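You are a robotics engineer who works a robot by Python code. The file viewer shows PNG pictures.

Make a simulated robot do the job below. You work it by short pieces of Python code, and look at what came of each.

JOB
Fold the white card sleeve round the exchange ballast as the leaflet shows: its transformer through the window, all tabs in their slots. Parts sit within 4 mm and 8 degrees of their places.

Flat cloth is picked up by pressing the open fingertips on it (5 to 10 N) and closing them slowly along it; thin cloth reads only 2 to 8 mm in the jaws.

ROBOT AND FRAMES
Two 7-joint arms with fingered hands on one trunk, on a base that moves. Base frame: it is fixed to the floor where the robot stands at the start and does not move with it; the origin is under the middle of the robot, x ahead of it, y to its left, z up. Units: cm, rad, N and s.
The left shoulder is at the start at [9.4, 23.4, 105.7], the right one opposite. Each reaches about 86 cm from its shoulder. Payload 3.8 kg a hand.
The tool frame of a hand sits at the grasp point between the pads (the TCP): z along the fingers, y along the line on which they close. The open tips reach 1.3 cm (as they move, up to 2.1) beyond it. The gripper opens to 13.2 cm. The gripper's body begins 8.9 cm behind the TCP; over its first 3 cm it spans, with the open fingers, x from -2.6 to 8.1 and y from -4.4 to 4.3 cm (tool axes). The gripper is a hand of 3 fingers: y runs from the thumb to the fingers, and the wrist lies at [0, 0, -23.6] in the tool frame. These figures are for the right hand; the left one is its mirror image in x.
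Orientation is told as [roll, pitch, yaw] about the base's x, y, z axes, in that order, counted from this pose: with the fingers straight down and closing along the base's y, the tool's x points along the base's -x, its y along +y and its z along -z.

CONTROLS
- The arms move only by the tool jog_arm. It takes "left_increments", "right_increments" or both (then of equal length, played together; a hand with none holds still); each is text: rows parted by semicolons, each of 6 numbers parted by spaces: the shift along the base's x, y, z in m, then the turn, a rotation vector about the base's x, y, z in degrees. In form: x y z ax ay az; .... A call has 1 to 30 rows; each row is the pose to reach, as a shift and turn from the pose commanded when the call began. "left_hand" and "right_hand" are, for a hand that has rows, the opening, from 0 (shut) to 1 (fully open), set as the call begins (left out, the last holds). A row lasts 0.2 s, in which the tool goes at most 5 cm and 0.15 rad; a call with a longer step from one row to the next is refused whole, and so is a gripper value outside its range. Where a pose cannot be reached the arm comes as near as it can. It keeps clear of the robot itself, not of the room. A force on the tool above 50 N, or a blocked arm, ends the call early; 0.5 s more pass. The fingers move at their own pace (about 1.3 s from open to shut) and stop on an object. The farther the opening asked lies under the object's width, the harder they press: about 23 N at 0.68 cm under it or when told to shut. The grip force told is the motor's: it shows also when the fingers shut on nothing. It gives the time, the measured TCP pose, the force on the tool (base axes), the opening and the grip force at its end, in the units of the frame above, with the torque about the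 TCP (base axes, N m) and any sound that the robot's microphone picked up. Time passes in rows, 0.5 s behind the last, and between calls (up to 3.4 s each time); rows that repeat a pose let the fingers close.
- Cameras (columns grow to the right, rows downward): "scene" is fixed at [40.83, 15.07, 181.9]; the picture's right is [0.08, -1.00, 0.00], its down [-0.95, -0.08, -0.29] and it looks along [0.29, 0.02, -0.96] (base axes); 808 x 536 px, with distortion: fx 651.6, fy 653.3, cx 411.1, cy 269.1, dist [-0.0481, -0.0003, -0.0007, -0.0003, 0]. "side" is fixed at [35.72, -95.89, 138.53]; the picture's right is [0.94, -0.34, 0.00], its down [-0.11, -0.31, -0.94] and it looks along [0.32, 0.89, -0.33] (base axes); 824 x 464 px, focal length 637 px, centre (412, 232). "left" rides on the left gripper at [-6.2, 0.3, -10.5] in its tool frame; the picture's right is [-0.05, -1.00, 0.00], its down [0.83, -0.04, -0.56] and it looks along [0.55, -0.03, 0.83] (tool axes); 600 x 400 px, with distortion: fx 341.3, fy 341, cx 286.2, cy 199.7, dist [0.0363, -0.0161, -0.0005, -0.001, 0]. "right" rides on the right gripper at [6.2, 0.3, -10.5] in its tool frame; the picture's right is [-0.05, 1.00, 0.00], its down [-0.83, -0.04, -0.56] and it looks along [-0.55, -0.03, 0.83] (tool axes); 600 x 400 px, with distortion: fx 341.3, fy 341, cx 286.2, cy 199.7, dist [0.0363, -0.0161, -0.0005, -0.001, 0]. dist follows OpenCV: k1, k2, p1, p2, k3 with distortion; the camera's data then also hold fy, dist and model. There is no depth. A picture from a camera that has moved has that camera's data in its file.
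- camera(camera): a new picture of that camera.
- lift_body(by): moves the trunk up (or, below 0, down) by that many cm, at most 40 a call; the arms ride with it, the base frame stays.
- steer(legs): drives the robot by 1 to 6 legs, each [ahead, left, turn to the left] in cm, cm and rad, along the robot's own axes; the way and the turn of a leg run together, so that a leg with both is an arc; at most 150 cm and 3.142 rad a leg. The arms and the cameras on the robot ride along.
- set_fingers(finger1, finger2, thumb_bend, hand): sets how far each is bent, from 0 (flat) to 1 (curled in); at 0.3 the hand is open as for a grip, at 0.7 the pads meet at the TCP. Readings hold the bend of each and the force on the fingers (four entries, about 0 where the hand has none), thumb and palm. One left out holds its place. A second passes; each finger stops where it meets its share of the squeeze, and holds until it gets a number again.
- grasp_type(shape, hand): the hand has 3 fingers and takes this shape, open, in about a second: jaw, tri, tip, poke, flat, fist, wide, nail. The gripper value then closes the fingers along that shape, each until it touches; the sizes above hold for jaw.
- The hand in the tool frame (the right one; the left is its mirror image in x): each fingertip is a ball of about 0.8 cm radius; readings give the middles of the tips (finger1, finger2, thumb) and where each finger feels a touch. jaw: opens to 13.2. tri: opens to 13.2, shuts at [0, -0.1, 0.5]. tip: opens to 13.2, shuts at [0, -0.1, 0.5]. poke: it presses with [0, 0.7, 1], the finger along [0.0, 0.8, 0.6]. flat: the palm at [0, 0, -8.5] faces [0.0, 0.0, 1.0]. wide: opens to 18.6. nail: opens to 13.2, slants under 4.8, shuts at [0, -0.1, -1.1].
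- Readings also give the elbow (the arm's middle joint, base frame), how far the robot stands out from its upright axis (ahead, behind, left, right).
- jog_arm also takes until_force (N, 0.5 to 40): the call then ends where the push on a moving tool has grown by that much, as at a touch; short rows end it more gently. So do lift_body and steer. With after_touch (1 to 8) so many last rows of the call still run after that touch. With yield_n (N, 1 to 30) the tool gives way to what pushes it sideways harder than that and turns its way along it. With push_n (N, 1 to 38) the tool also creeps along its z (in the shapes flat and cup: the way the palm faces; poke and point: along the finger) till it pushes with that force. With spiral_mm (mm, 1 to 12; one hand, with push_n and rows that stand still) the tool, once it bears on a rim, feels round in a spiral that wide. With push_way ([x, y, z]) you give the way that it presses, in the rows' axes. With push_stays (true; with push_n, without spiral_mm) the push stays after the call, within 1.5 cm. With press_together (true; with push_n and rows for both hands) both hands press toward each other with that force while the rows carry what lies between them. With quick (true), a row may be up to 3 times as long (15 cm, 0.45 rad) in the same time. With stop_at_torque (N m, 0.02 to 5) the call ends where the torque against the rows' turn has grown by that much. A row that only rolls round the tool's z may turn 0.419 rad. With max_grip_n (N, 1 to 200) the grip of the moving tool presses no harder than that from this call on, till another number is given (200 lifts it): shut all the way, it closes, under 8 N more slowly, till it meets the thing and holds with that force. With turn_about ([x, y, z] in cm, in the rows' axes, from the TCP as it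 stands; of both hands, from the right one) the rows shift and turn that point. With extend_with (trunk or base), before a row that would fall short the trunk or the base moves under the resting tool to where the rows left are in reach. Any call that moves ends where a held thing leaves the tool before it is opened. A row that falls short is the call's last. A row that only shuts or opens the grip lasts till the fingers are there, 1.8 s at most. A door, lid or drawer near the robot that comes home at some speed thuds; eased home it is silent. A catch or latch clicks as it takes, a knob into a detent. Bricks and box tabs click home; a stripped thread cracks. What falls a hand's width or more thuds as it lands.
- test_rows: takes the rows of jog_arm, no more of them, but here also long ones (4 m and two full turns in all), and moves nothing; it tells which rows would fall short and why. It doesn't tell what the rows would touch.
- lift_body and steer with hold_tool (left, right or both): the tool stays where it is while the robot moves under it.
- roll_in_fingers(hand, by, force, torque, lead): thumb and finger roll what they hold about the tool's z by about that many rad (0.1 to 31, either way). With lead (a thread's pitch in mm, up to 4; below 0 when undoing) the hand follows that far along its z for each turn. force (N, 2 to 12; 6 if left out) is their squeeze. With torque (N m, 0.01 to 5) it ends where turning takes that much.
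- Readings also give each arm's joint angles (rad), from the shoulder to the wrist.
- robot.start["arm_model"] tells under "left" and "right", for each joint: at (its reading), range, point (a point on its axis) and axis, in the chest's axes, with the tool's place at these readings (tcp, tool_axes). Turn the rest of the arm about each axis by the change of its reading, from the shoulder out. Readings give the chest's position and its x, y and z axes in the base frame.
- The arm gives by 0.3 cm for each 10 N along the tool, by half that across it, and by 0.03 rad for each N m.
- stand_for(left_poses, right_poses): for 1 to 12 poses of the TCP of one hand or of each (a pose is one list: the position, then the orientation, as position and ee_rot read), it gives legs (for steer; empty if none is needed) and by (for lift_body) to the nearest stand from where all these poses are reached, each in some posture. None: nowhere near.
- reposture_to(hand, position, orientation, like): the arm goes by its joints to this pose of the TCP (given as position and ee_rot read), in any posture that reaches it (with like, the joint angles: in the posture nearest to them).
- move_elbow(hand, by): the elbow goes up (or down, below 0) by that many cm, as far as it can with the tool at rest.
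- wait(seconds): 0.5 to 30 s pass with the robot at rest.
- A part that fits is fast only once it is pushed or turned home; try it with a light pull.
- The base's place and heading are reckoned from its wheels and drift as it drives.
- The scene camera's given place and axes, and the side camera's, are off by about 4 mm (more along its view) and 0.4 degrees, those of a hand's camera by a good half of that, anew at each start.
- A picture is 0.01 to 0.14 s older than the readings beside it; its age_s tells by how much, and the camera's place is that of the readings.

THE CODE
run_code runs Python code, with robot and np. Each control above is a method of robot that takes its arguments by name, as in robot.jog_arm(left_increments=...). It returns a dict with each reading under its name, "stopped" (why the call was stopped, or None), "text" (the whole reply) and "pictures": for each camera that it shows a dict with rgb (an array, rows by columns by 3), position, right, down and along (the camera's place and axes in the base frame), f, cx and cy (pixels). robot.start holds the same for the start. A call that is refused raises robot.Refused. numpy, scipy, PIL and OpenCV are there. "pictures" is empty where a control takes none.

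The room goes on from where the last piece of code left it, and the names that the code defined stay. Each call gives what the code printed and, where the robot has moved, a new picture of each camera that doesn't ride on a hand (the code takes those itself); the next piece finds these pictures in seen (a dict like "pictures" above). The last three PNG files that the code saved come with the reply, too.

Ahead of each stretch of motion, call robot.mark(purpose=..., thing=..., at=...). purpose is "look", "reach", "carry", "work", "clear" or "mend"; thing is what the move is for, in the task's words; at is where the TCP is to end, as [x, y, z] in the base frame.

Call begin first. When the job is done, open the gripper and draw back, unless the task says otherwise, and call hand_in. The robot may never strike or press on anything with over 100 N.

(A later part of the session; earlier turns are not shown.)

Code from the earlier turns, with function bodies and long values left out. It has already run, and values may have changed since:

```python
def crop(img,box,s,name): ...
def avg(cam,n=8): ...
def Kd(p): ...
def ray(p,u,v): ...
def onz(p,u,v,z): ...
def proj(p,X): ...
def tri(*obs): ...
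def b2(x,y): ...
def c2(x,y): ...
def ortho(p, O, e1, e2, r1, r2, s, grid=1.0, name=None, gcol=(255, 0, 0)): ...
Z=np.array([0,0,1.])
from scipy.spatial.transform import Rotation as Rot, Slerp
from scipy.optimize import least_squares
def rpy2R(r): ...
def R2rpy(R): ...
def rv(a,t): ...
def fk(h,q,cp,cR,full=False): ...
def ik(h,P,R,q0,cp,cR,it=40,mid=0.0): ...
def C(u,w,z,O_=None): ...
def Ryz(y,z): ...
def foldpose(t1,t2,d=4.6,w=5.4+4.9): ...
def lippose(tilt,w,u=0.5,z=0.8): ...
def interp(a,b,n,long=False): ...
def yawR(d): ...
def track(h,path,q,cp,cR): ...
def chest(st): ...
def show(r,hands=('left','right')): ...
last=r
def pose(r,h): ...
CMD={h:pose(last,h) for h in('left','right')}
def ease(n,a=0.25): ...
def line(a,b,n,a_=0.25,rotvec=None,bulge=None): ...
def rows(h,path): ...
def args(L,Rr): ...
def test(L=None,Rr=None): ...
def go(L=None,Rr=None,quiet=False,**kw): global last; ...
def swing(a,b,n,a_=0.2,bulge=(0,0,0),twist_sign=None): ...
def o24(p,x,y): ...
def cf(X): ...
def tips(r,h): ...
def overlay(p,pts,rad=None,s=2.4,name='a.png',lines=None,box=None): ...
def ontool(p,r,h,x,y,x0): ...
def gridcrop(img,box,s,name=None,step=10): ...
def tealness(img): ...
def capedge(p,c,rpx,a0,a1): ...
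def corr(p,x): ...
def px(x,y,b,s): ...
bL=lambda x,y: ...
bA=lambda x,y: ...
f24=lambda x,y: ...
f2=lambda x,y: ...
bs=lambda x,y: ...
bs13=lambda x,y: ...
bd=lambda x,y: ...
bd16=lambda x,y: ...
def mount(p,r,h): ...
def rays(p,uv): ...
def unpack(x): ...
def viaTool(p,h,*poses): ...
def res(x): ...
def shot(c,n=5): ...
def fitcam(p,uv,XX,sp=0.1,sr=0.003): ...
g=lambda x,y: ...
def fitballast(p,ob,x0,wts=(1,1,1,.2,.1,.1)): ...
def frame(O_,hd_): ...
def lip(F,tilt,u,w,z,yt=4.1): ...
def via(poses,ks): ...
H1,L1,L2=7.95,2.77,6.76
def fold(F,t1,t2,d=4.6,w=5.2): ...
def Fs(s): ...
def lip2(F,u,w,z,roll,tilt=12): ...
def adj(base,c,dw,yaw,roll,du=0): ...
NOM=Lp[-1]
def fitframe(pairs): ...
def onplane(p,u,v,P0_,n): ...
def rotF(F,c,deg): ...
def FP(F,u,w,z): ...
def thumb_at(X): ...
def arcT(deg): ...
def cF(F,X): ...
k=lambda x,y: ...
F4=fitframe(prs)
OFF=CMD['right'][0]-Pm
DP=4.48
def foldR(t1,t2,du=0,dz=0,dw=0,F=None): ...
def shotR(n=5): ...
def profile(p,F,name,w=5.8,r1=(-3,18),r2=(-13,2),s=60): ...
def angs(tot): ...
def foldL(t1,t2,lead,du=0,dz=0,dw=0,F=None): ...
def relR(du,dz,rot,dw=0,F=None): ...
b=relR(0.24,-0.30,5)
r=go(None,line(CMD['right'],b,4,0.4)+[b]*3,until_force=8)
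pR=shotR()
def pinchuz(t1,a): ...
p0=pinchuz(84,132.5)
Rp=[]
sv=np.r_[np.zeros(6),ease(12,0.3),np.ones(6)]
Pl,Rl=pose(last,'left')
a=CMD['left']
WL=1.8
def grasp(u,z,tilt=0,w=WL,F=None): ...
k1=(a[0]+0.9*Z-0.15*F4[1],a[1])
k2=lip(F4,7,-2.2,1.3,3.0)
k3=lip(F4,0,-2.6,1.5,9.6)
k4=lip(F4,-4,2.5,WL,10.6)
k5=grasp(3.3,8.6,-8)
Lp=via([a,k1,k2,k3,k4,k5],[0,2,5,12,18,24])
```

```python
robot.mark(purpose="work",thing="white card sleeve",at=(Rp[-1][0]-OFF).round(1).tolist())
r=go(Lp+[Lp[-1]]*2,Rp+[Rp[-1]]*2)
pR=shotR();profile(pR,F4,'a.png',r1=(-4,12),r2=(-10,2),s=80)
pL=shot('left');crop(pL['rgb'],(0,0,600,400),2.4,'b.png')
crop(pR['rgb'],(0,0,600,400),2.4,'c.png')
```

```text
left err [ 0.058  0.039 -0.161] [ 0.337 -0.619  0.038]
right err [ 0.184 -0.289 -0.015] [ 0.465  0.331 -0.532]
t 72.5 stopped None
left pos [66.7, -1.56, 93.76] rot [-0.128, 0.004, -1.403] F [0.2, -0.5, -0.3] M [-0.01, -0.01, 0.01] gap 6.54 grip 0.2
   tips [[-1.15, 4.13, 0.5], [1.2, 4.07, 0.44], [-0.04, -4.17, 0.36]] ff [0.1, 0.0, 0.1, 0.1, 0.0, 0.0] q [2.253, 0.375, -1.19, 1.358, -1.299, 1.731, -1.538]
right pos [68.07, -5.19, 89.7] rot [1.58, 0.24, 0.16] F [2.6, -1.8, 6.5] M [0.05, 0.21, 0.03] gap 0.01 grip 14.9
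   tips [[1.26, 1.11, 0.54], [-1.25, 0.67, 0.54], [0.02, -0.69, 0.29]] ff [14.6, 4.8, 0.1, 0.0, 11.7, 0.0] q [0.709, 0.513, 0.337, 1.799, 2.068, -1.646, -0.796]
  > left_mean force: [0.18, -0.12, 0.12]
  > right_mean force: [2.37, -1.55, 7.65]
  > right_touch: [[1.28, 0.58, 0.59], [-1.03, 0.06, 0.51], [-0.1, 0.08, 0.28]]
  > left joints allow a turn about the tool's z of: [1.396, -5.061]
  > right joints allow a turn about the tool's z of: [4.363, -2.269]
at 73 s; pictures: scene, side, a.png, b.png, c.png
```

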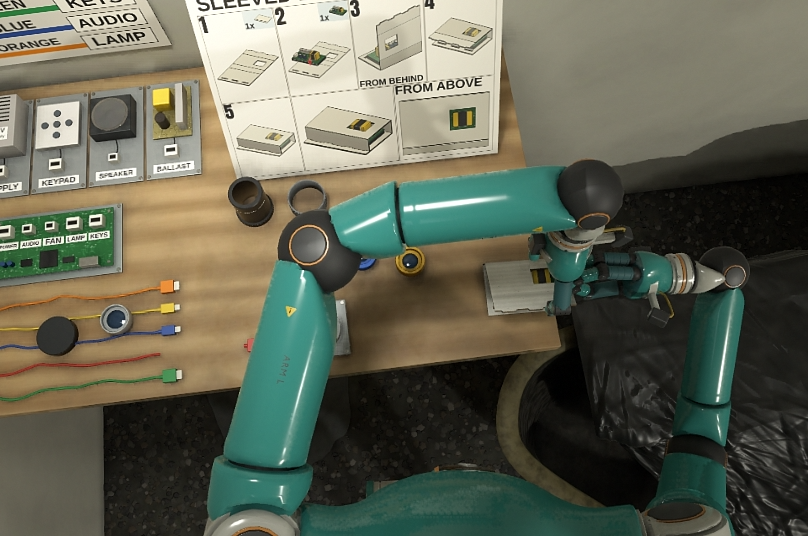

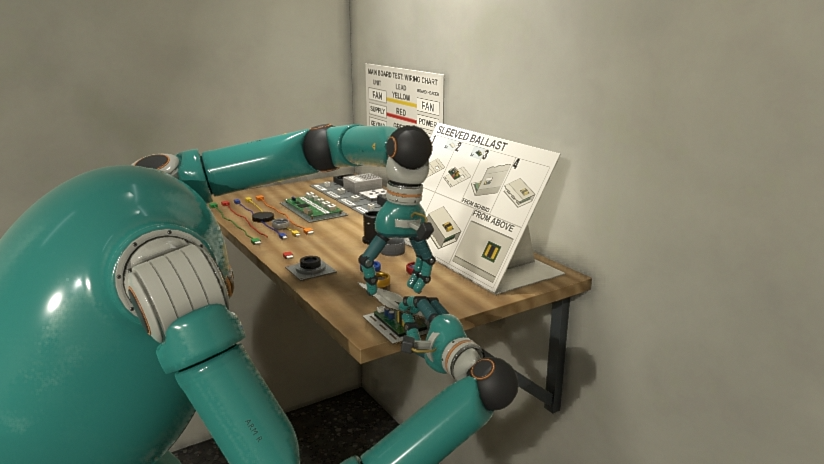

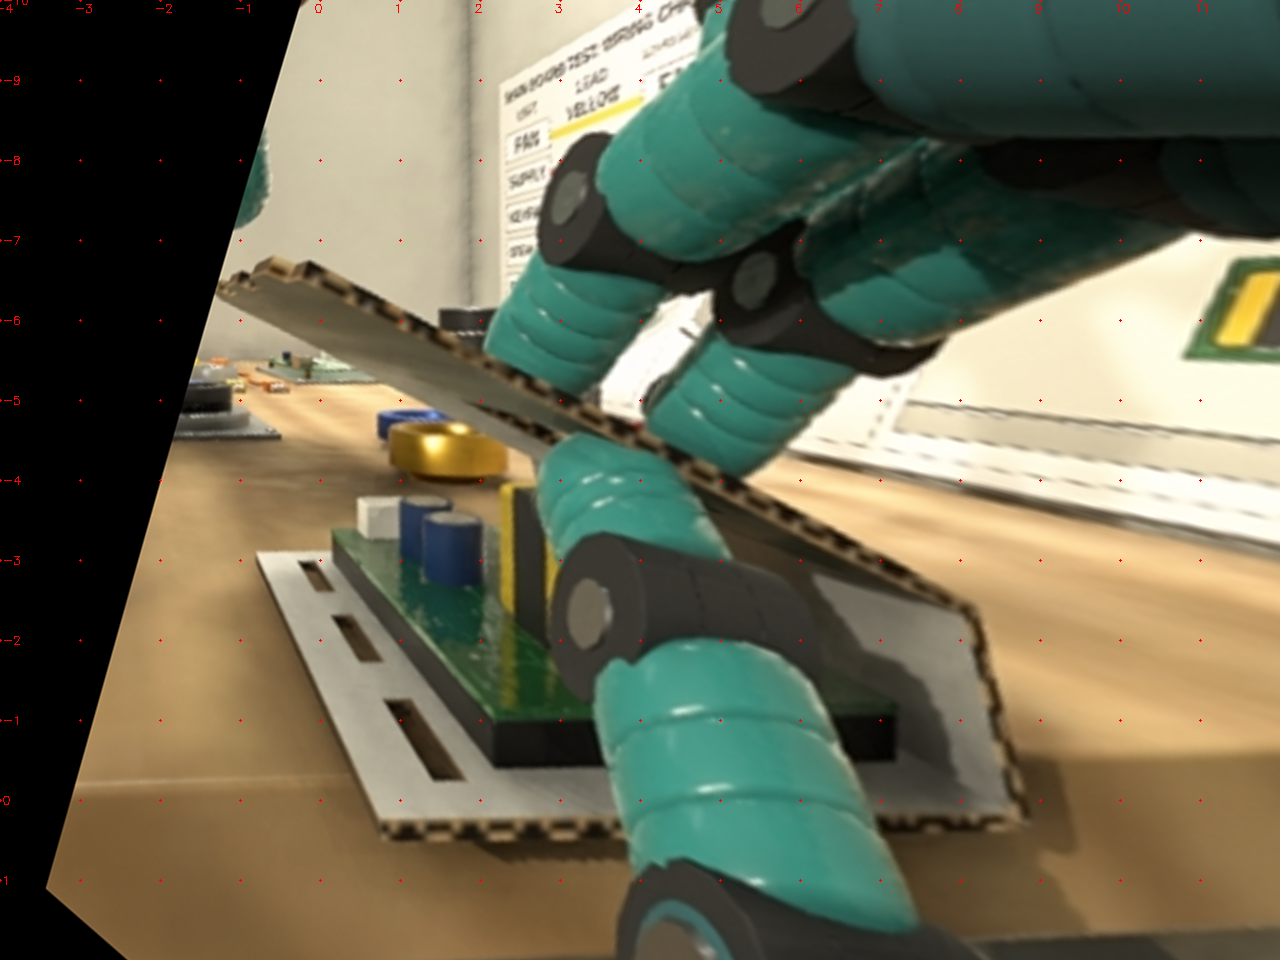

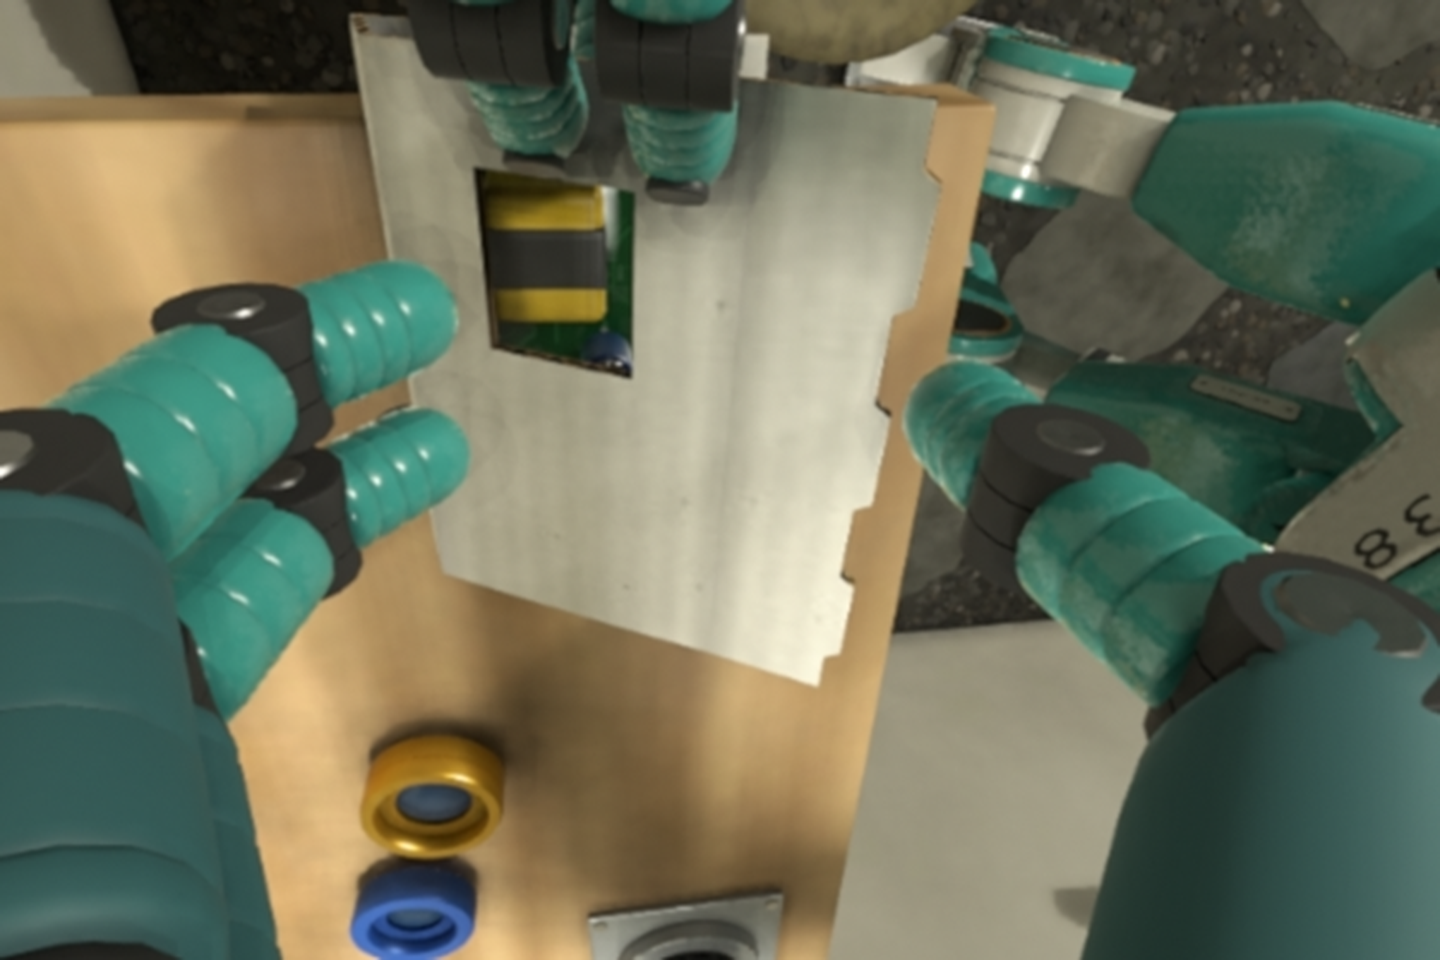

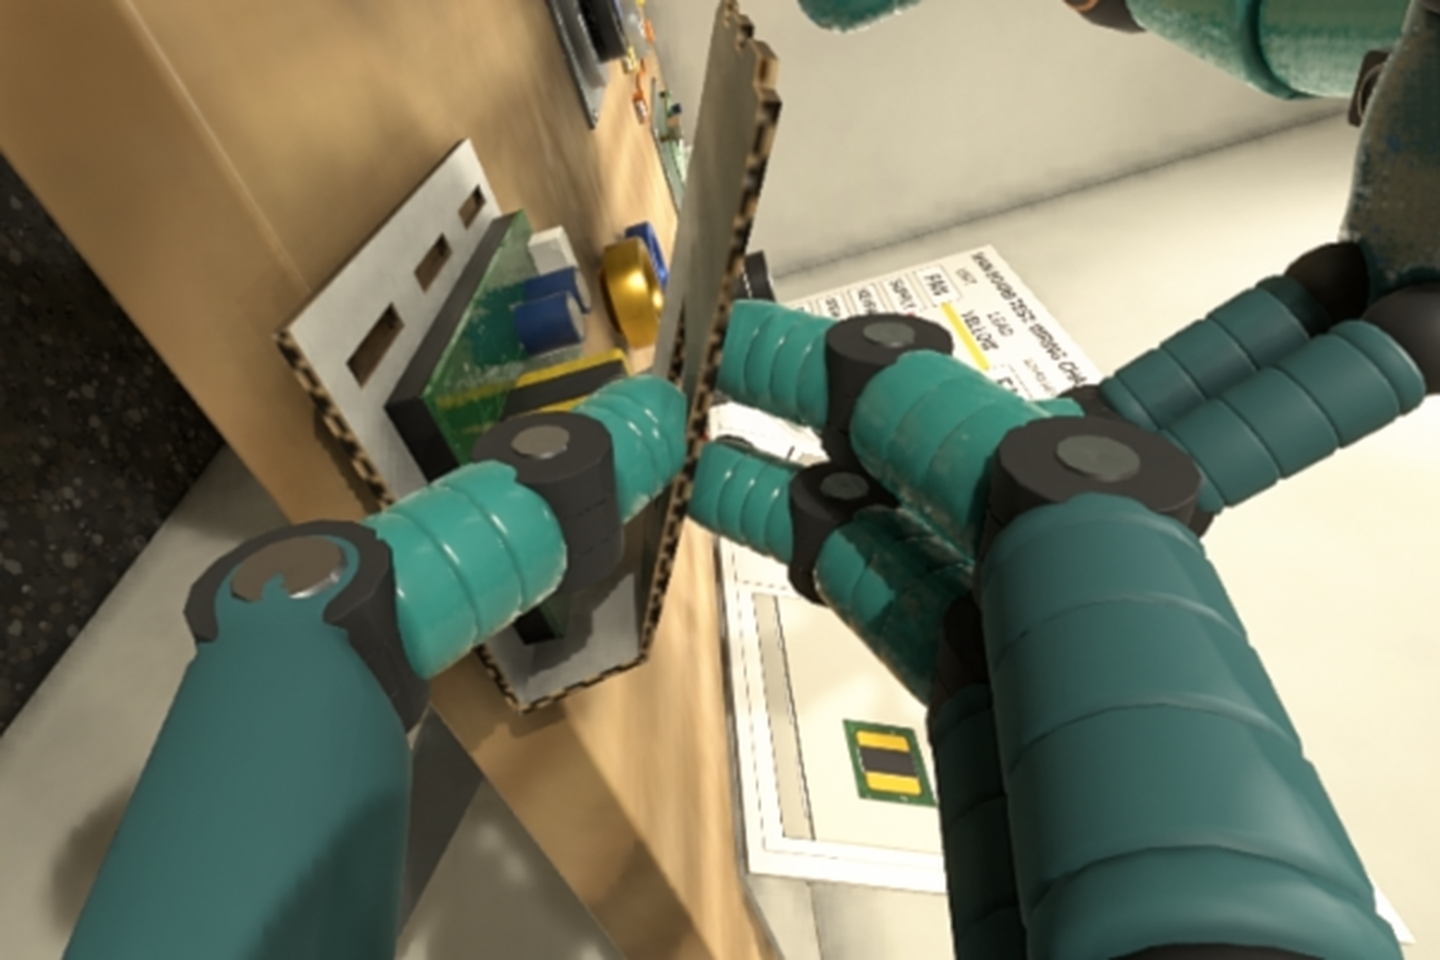

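```python
HU=[7.95,10.72,17.48]
def cardX(x,pts):
    # x: du,dw,dz,yaw,roll(about u),pitch(about w),t1,t2,t3 ; pts: (panel,u,w,h)
    out=[];an=np.radians(np.r_[0,np.cumsum(x[6:9])]);org=[np.array([0,-0.125])];h0=[0]+HU
    for k in range(3): org.append(org[-1]+(h0[k+1]-h0[k])*np.array([np.cos(an[k]),np.sin(an[k])]))
    for k,u,w,h in pts:
        t=np.array([np.cos(an[k]),np.sin(an[k])]);n=np.array([-t[1],t[0]]);q=org[k]+(u-h0[k])*t+h*n;out.append([q[0]-4,w,q[1]])
    B_=np.column_stack([F4[1],F4[2],Z]);Q=Rot.from_rotvec(np.radians(x[3]*Z+x[4]*F4[1]+x[5]*F4[2])).as_matrix()
    return FP(F4,4+x[0],x[1],x[2])+np.array(out)@B_.T@Q.T
def cardlines(x):
    L=[]
    for k,(u0,u1) in enumerate([(0,7.95),(7.95,10.72),(10.72,17.48),(17.48,20.0)]):
        for h in(.125,-.125): L.append(cardX(x,[(k,u0,-5.8,h),(k,u1,-5.8,h),(k,u1,5.8,h),(k,u0,5.8,h),(k,u0,-5.8,h)]))
    L.append(cardX(x,[(2,12.6,.63,-.125),(2,15.6,.63,-.125),(2,15.6,3.98,-.125),(2,12.6,3.98,-.125),(2,12.6,.63,-.125)]))
    for c in(-3.8,0,3.8):
        L.append(cardX(x,[(0,.96,c-1.19,.125),(0,1.41,c-1.19,.125),(0,1.41,c+1.19,.125),(0,.96,c+1.19,.125),(0,.96,c-1.19,.125)]))
        L.append(cardX(x,[(3,20,c-1.1,-.125),(3,20.37,c-.91,-.125),(3,20.37,c+.91,-.125),(3,20,c+1.1,-.125)]))
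    return L
def fitcard(obs,x0,pr=(1,1,.3,5,3,3,30,30,60)):
    n=len(obs)
    def f(y):
        x=y[:9];r=[(x-x0)/np.array(pr)]
        for i,(p,lst) in enumerate(obs):
            c=y[9+6*i:15+6*i];r+=[c[:3]/0.08,c[3:]/0.004,((proj(corr(p,c),cardX(x,[l[1] for l in lst]))-np.array([l[0] for l in lst]))/0.7).ravel()]
        return np.concatenate(r)
    s=least_squares(f,np.r_[x0,np.zeros(6*n)],loss='soft_l1');print('du dw dz yaw roll pitch t1 t2 t3',s.x[:9].round(2),'rms',np.sqrt(np.mean(s.fun**2)).round(2),[s.x[9+6*i:12+6*i].round(2) for i in range(n)])
    return s.x[:9],[corr(p,s.x[9+6*i:15+6*i]) for i,(p,l) in enumerate(obs)]
i_,o_=.125,-.125
obR=[(f24(288,329),(0,0,5.8,i_)),(f24(274,338),(0,0,5.8,o_)),(f24(469,138),(0,0,-5.8,i_)),(f24(347,367),(0,.96,4.98,i_)),(f24(359,387),(0,1.41,4.98,i_)),(f24(392,304),(0,.96,2.6,i_)),(f24(476,184),(0,.96,-4.98,i_)),(f24(525,706),(0,7.95,5.8,0)),(f24(642,660),(2,10.72,5.8,0)),(f24(771,97),(3,20,5.8,0))]
obL=[(f24(362,35),(2,10.72,5.8,o_)),(f24(443,574),(2,10.72,-5.8,o_)),(f24(937,100),(3,20,5.8,o_)),(f24(817,687),(3,20,-5.8,o_)),(f24(474,168),(2,12.6,3.98,o_)),(f24(636,191),(2,15.6,3.98,o_)),(f24(633,379),(2,15.6,.63,o_)),(f24(490,348),(2,12.6,.63,o_)),(f24(768,35),(0,0,5.8,i_))]
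XC,(pRf,pLf)=fitcard([(pR,obR),(pL,obL)],np.array([.6,0,0,0,0,0,103,50,0.]))
overlay(pRf,[],lines=cardlines(XC),name='a.png',s=3.5,box=(90,0,350,310));overlay(pLf,[],lines=cardlines(XC),name='b.png',s=3.5,box=(130,0,410,300))
def base_of(x,X):
    o,eu,ew,ez=cardX(x,[(0,0,0,.125),(0,1,0,.125),(0,0,1,.125),(0,0,0,1.125)]);d=X-o;return np.array([d@(eu-o),d@(ew-o),d@(ez-o)])
def onbase(p,uv,x,h=0):
    o,ez=cardX(x,[(0,0,0,.125+h),(0,0,0,1.125+h)]);return base_of(x,onplane(p,*uv,o,ez-o))
print('ballast',onbase(pRf,f24(385,407),XC),onbase(pRf,f24(523,209),XC,.73),onbase(pRf,f24(531,645),XC),[onbase(pLf,f24(x,y),XC,3.15) for x,y in[(603,230),(605,291)]])
```

```text
du dw dz yaw roll pitch t1 t2 t3 [  0.8   -0.01  -0.04   0.04   0.18   0.7  102.98  49.17   0.48] rms 1.0 [array([ 0.1 , -0.01,  0.  ]), array([ 0.  , -0.05,  0.05])]
ballast [1.914 4.642 0.   ] [ 1.884 -5.294  0.73 ] [ 7.686  4.473 -0.   ] [array([3.513, 2.813, 3.15 ]), array([3.484, 1.621, 3.15 ])]
at 73 s; pictures: a.png, b.png
```

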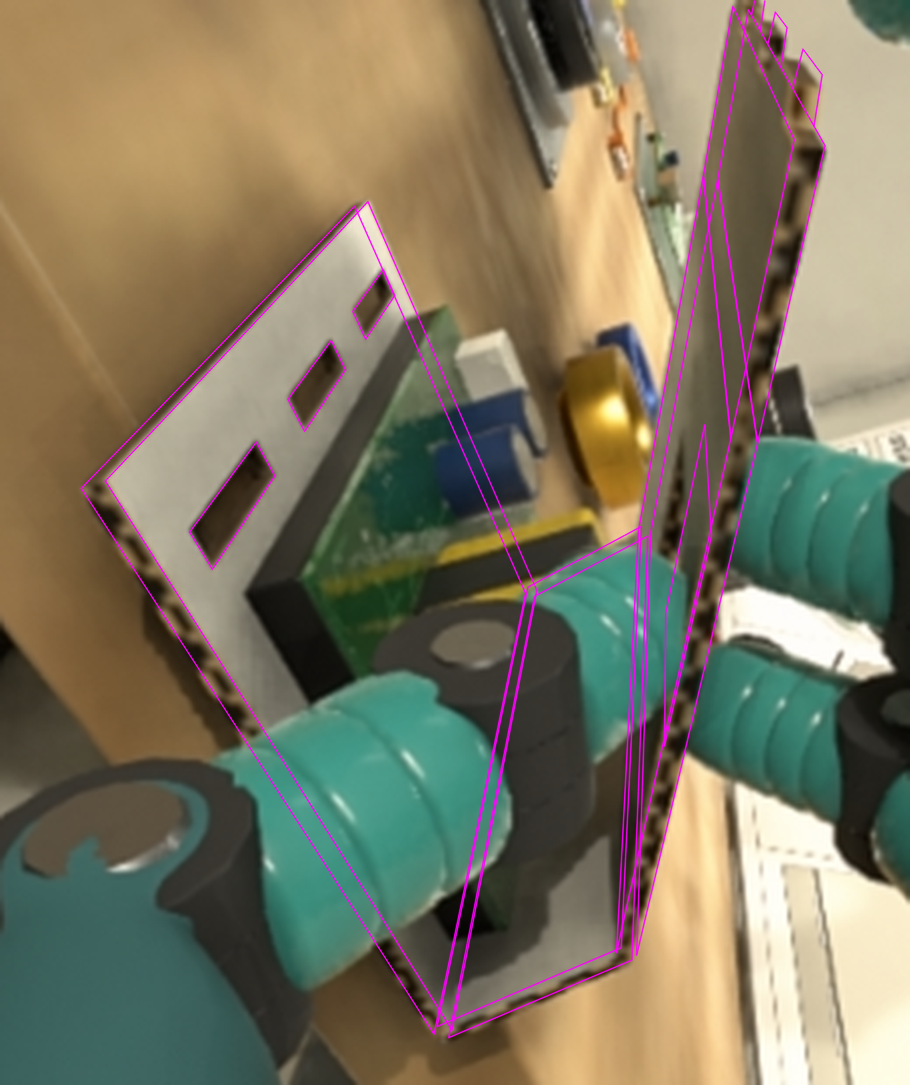

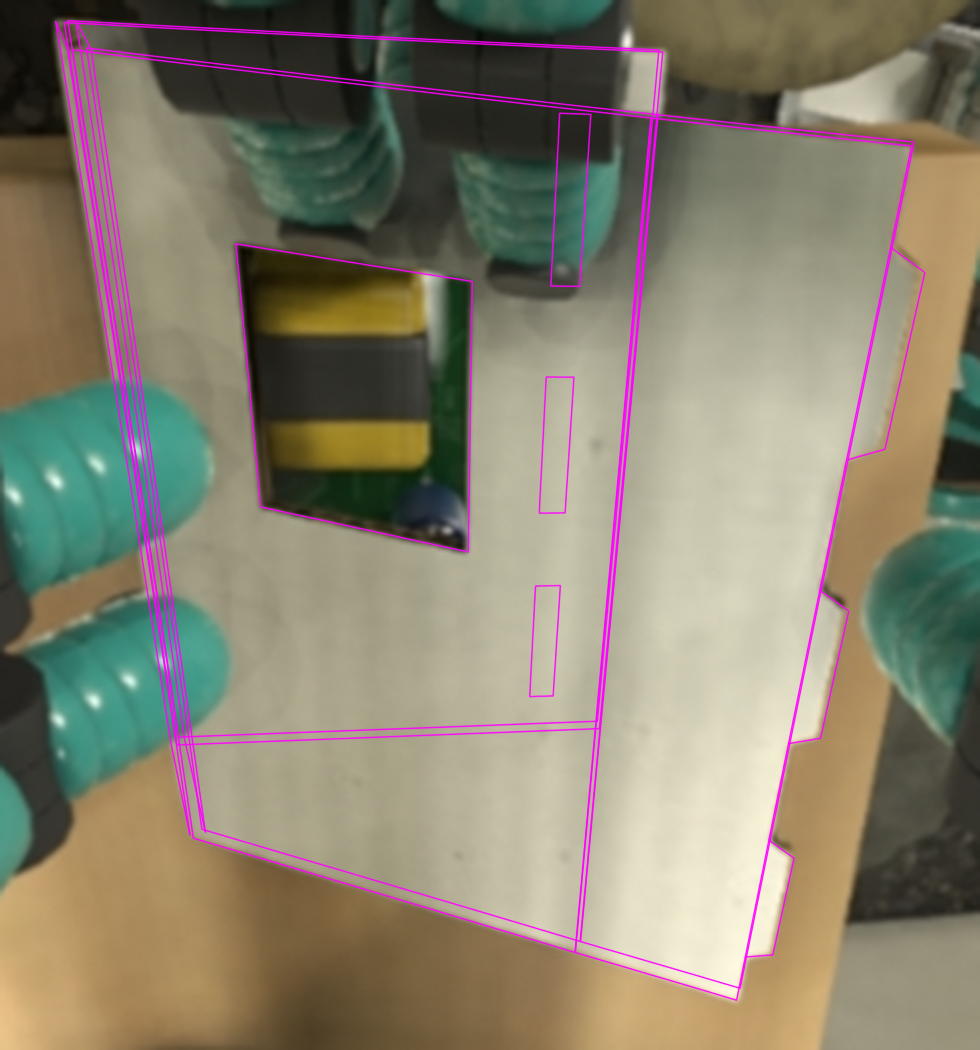

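```python
print(last['left_bend'],last['right_bend'])
YF=6.72
def back(u,z,tilt,w=WL,yf=None): return lip(F4,tilt,u,w,z,yt=yf or YF)
a=CMD['left'];OFFL=a[0]-pose(last,'left')[0];print('OFFL',OFFL,np.degrees(Rot.from_matrix(a[1]@pose(last,'left')[1].T).as_rotvec()))
k1=back(10.3,6.6,-14);k2=back(10.3,3.2,-21);k3=back(9.85,1.05,-23)
Lp=via([a,k1,k2,k3],[0,5,10,14])
for P,R in Lp:
    q=[cF(F4,P+R@np.array(v))[[0,2]] for v in([0,YF,.5],[0,-6.8,.4],[0,-6.4,-1.7],[0,-5.9,-4.8])];print([x.round(1) for x in q],[round(float(np.linalg.norm(x-[-0.3,7.3])),1) for x in q[1:]])
test(Lp+[back(9.85,1.05,-26)])
```

```text
[0.5, 0.5, 0.5] [0.68, 0.71, 0.71]
OFFL [-0.058 -0.039  0.161] [-0.337  0.619 -0.038]
[array([9.9, 7.1]), array([-3.4,  9.2]), array([-2.7, 11.2]), array([-1.8, 14.2])] [3.7, 4.6, 7.1]
[array([10.,  7.]), array([-3.3,  9.4]), array([-2.6, 11.4]), array([-1.6, 14.3])] [3.6, 4.7, 7.2]
[array([10.1,  6.9]), array([-3.1,  9.6]), array([-2.3, 11.6]), array([-1.2, 14.5])] [3.6, 4.7, 7.3]
[array([10.2,  6.8]), array([-2.9,  9.8]), array([-2.1, 11.7]), array([-0.9, 14.7])] [3.6, 4.8, 7.4]
[array([10.3,  6.6]), array([-2.8, 10. ]), array([-1.9, 11.9]), array([-0.7, 14.8])] [3.7, 4.9, 7.5]
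[array([10.3,  6.2]), array([-2.7,  9.9]), array([-1.7, 11.9]), array([-0.4, 14.7])] [3.6, 4.8, 7.4]
[array([10.3,  5.6]), array([-2.6,  9.6]), array([-1.6, 11.5]), array([-0.2, 14.3])] [3.2, 4.4, 7.0]
[array([10.3,  4.7]), array([-2.4,  9.2]), array([-1.4, 11. ]), array([ 0.1, 13.8])] [2.8, 3.9, 6.5]
[array([10.3,  3.9]), array([-2.3,  8.6]), array([-1.2, 10.5]), array([ 0.3, 13.2])] [2.4, 3.3, 5.9]
[array([10.3,  3.2]), array([-2.3,  8.1]), array([-1.2, 10. ]), array([ 0.4, 12.7])] [2.2, 2.8, 5.4]
[array([10.2,  2.5]), array([-2.3,  7.6]), array([-1.2,  9.4]), array([ 0.4, 12.1])] [2.0, 2.3, 4.9]
[array([10.1,  1.8]), array([-2.4,  7.1]), array([-1.2,  8.9]), array([ 0.4, 11.5])] [2.1, 1.8, 4.3]
[array([9.9, 1.3]), array([-2.5,  6.6]), array([-1.3,  8.4]), array([ 0.3, 11.1])] [2.3, 1.5, 3.8]
[array([9.9, 1. ]), array([-2.6,  6.4]), array([-1.4,  8.2]), array([ 0.3, 10.9])] [2.4, 1.4, 3.6]
every row is in reach
left fingertips at the last pose, as now bent (base frame): [[71.0, -1.9, 87.3], [70.6, 0.4, 87.3], [63.5, -2.0, 91.0]]
at 73 s; pictures: scene, side
```

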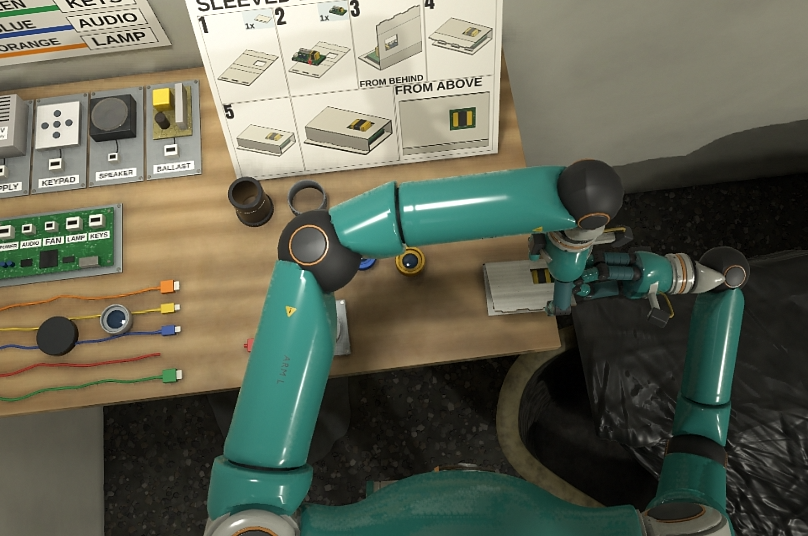

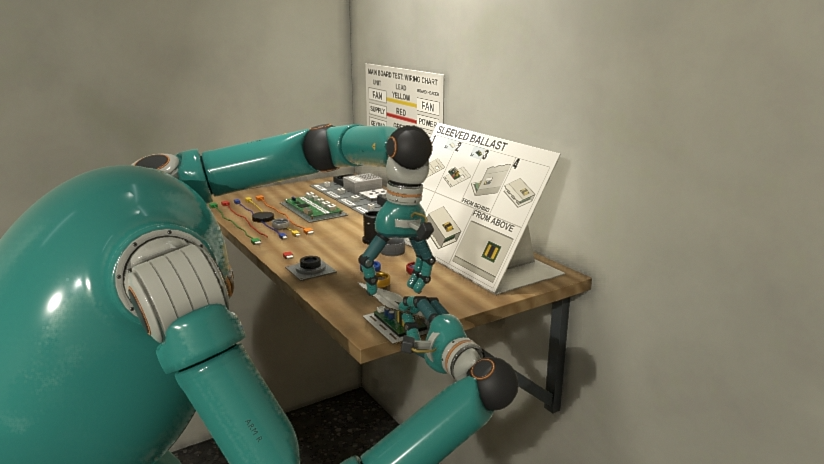

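```python
CMD['left']=pose(last,'left');a=CMD['left']
Lp=via([a,k1,k2,back(9.85,1.05,-24)],[0,5,10,14])
b=relR(0.2,0.45,-6);Rp=line(CMD['right'],b,4,0.4)
robot.mark(purpose="mend",thing="white card sleeve",at=Lp[-1][0].round(1).tolist())
r=go(Lp+[Lp[-1]]*2,Rp,left_hand=0.9)
print([cF(F4,t) for t in tips(r,'left')],r['left_bend'])
pR=shotR();profile(pR,F4,'a.png',r1=(-4,12),r2=(-10,2),s=80)
pL=shot('left');crop(pL['rgb'],(0,0,600,400),2.4,'b.png')
crop(shot('side')['rgb'],(340,230,540,380),6,'c.png')
```

```text
left err [ 0.033 -0.024 -0.032] [-0.001  0.007  0.039]
right err [ 0.066 -0.452 -0.075] [ 0.202 -0.16  -0.411]
t 75.8 stopped None
left pos [67.28, -1.52, 89.53] rot [-0.419, 0.0, -1.403] F [-0.2, 1.0, 0.0] M [-0.02, 0.0, -0.01] gap 11.92 grip 0.0
   tips [[-1.18, 6.72, 0.51], [1.18, 6.73, 0.56], [0.0, -6.88, 0.4]] ff [0.1, 0.0, 0.1, 0.0, 0.0, 0.0] q [2.122, 0.307, -1.173, 1.112, -1.189, 1.785, -1.723]
right pos [68.15, -5.32, 90.09] rot [1.574, 0.337, 0.161] F [-0.9, 0.5, 0.2] M [-0.03, 0.06, -0.01] gap 0.02 grip 15.1
   tips [[1.23, 0.84, 0.52], [-1.25, 0.67, 0.54], [-0.02, -0.87, 0.35]] ff [10.2, 3.7, 0.1, 0.1, 13.6, 0.0] q [0.71, 0.534, 0.325, 1.803, 2.082, -1.632, -0.696]
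  > left_mean force: [-0.22, 0.36, -0.27]
  > right_mean force: [-0.33, 0.5, 0.54]
  > right_touch: [[1.2, 0.29, 0.52], [-1.17, -0.01, 0.51], [-0.08, -0.22, 0.42]]
  > left joints allow a turn about the tool's z of: [1.222, -5.411]
  > right joints allow a turn about the tool's z of: [4.363, -2.443]
[array([9.875, 3.005, 1.009]), array([9.862, 0.645, 0.959]), array([-2.505,  1.833,  6.642])] [0.34, 0.34, 0.34]
at 76 s; pictures: scene, side, a.png, b.png, c.png
```

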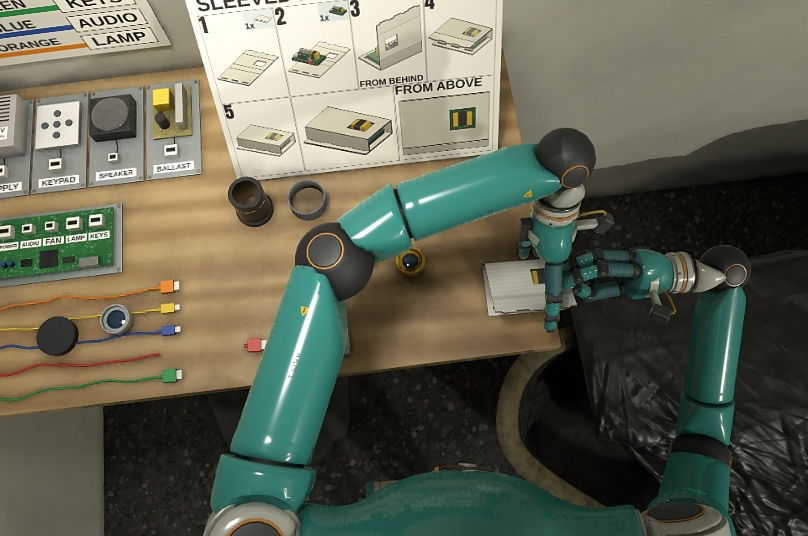

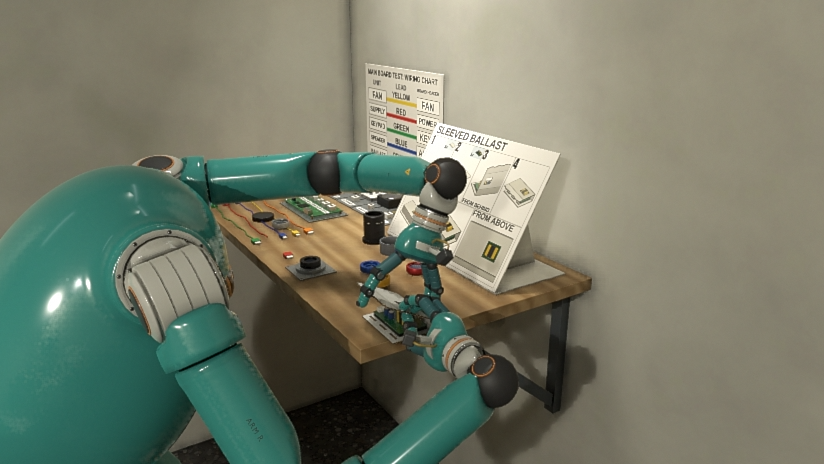

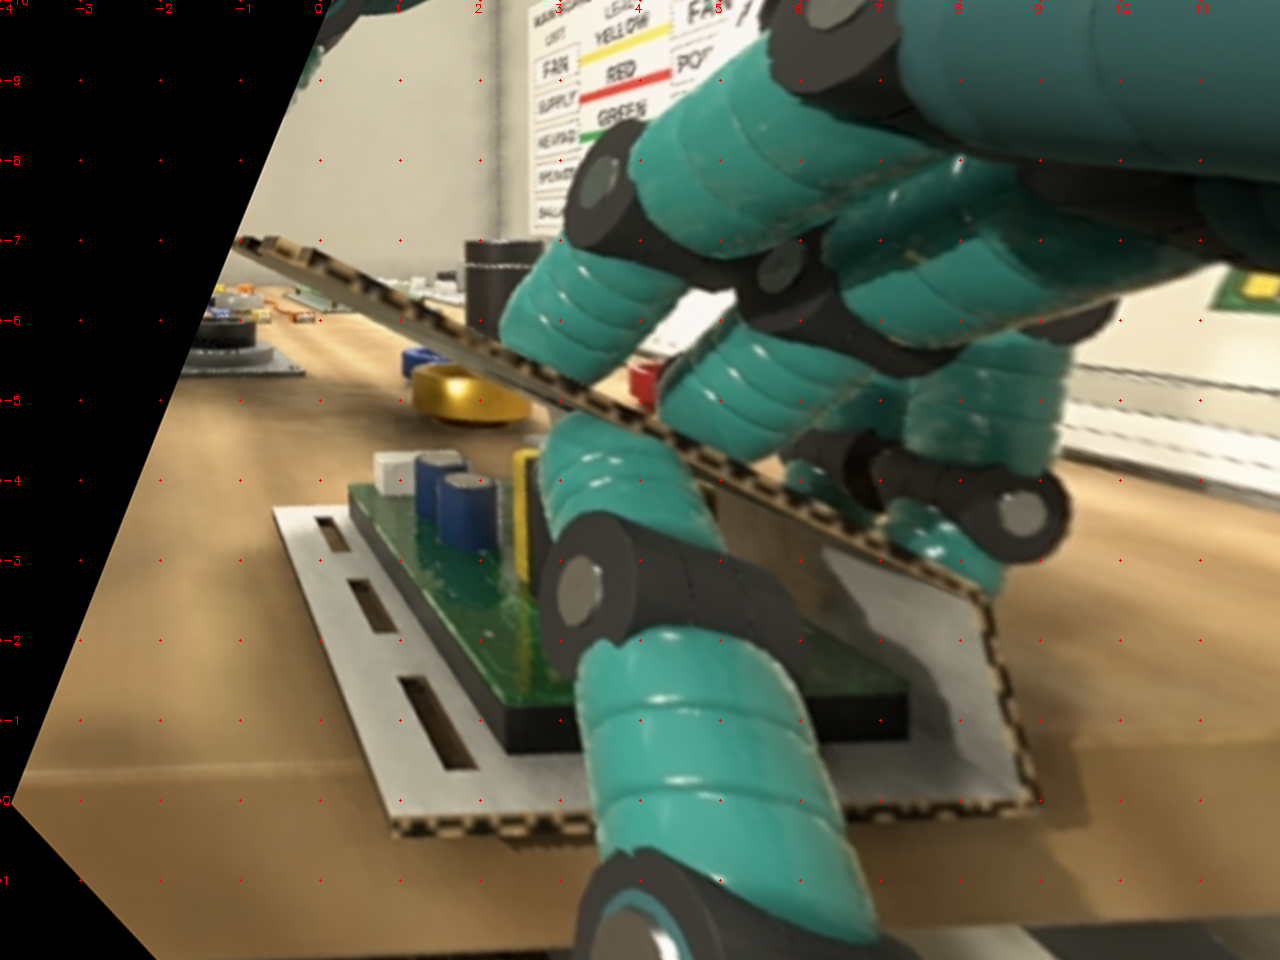

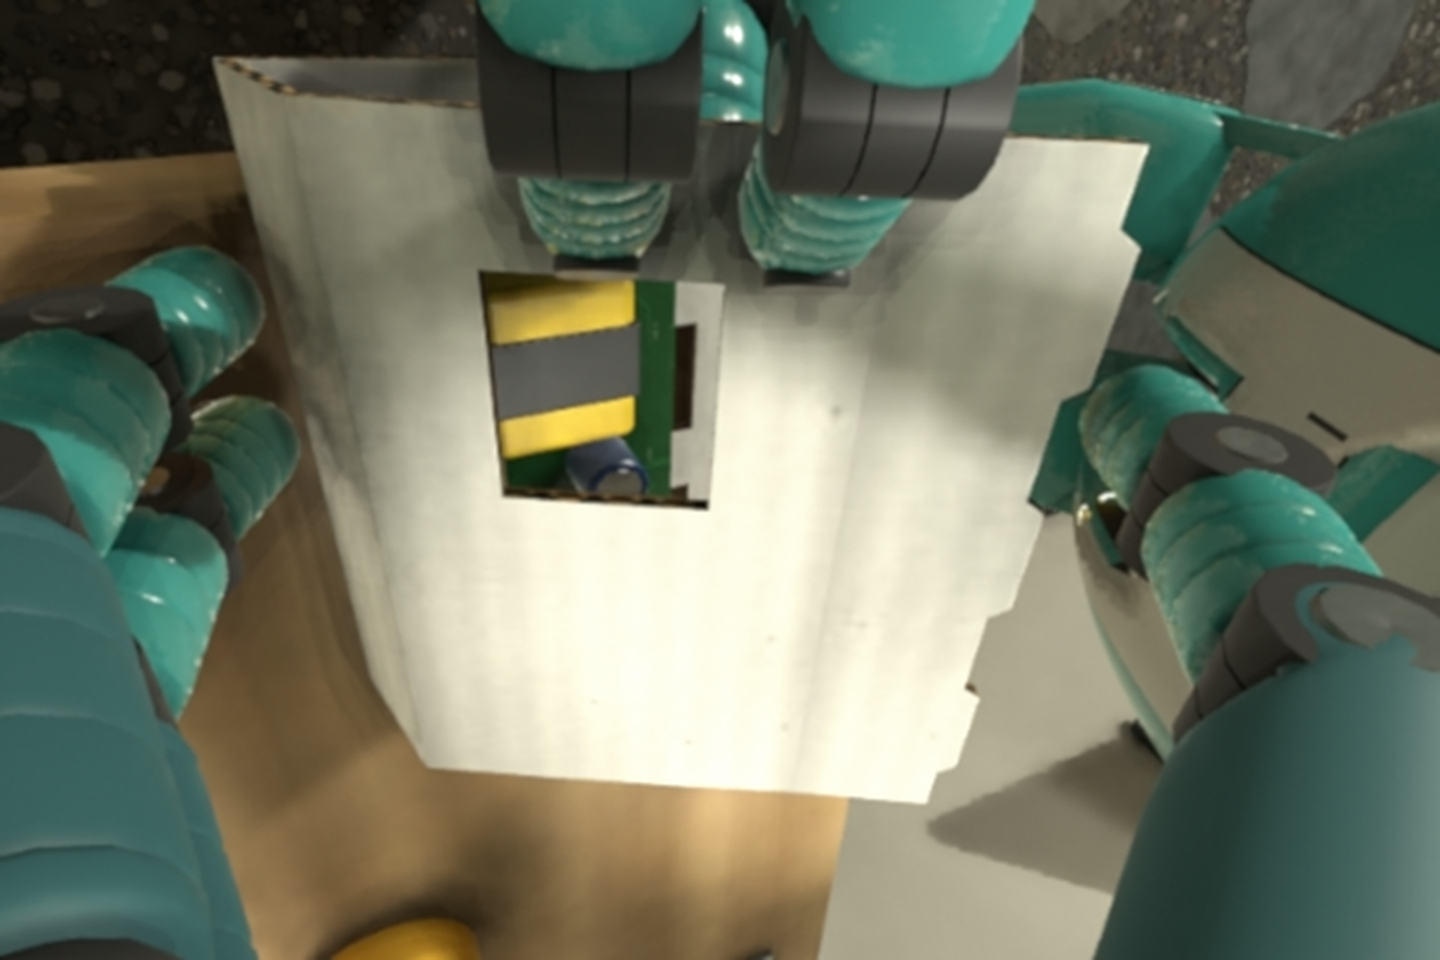

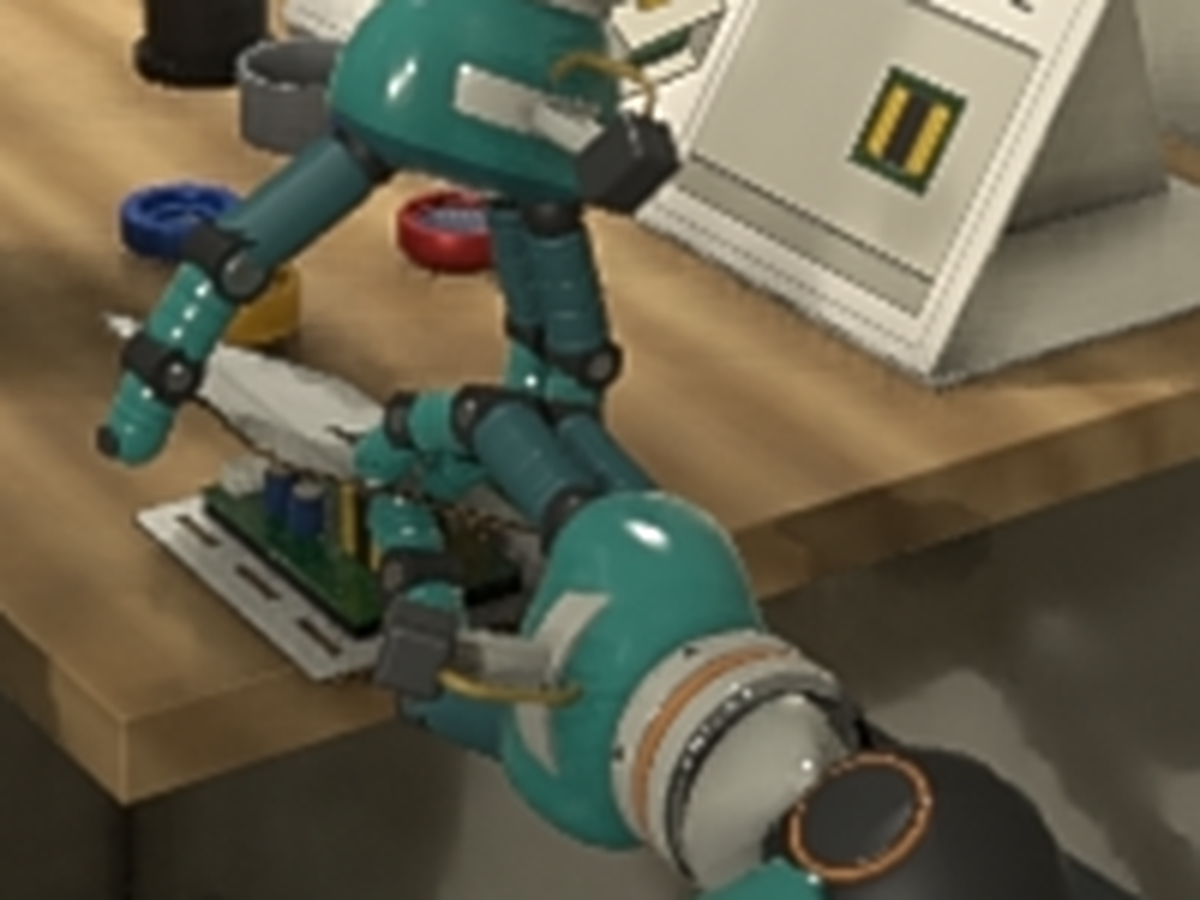

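```python
WL=2.8
Lp=via([CMD['left'],back(9.65,1.03,-24,WL),back(8.95,1.0,-24,WL)],[0,3,8])
Rp=line(CMD['right'],relR(0.0,-0.12,0),8,0.4)
robot.mark(purpose="work",thing="white card sleeve",at=Lp[-1][0].round(1).tolist())
r=go(Lp+[Lp[-1]]*3,Rp,until_force=14)
print([cF(F4,t) for t in tips(r,'left')])
pR=shotR();profile(pR,F4,'a.png',r1=(-4,12),r2=(-10,2),s=80)
pL=shot('left');crop(pL['rgb'],(0,0,600,400),2.4,'b.png')
```

```text
left err [ 0.064  0.152 -0.042] [-0.029 -0.172  0.211]
right err [-0.044 -0.392 -0.235] [ 0.246 -0.095 -0.144]
t 78.5 stopped None
left pos [66.59, -2.48, 89.47] rot [-0.416, -0.001, -1.4] F [3.9, 1.5, -0.9] M [0.07, -0.13, 0.09] gap 12.0 grip 0.0
   tips [[-1.14, 6.89, 0.5], [1.2, 6.86, 0.46], [0.0, -6.88, 0.4]] ff [2.1, 1.7, 0.0, 0.0, 0.1, 0.1] q [2.128, 0.283, -1.173, 1.107, -1.19, 1.775, -1.702]
right pos [68.04, -5.26, 89.81] rot [1.575, 0.338, 0.166] F [-3.0, -2.1, 0.5] M [-0.02, 0.15, 0.01] gap 0.05 grip 14.8
   tips [[1.23, 0.84, 0.52], [-1.25, 0.67, 0.54], [-0.02, -0.87, 0.35]] ff [10.6, 3.1, 0.0, 0.1, 14.8, 0.1] q [0.71, 0.534, 0.323, 1.801, 2.08, -1.634, -0.698]
  > left_mean force: [3.24, 1.5, -0.56]
  > left_touch: [[-1.28, 6.24, 0.86], [1.04, 6.28, 0.9], -]
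  > right_mean force: [-2.71, -1.72, 0.72]
  > right_touch: [[1.24, 0.31, 0.42], [-1.04, -0.09, 0.44], [-0.07, -0.17, 0.43]]
  > left joints allow a turn about the tool's z of: [1.222, -5.411]
  > right joints allow a turn about the tool's z of: [4.363, -2.443]
[array([9.207, 3.781, 0.908]), array([9.187, 1.441, 0.954]), array([-3.352,  2.682,  6.563])]
at 79 s; pictures: scene, side, a.png, b.png
```

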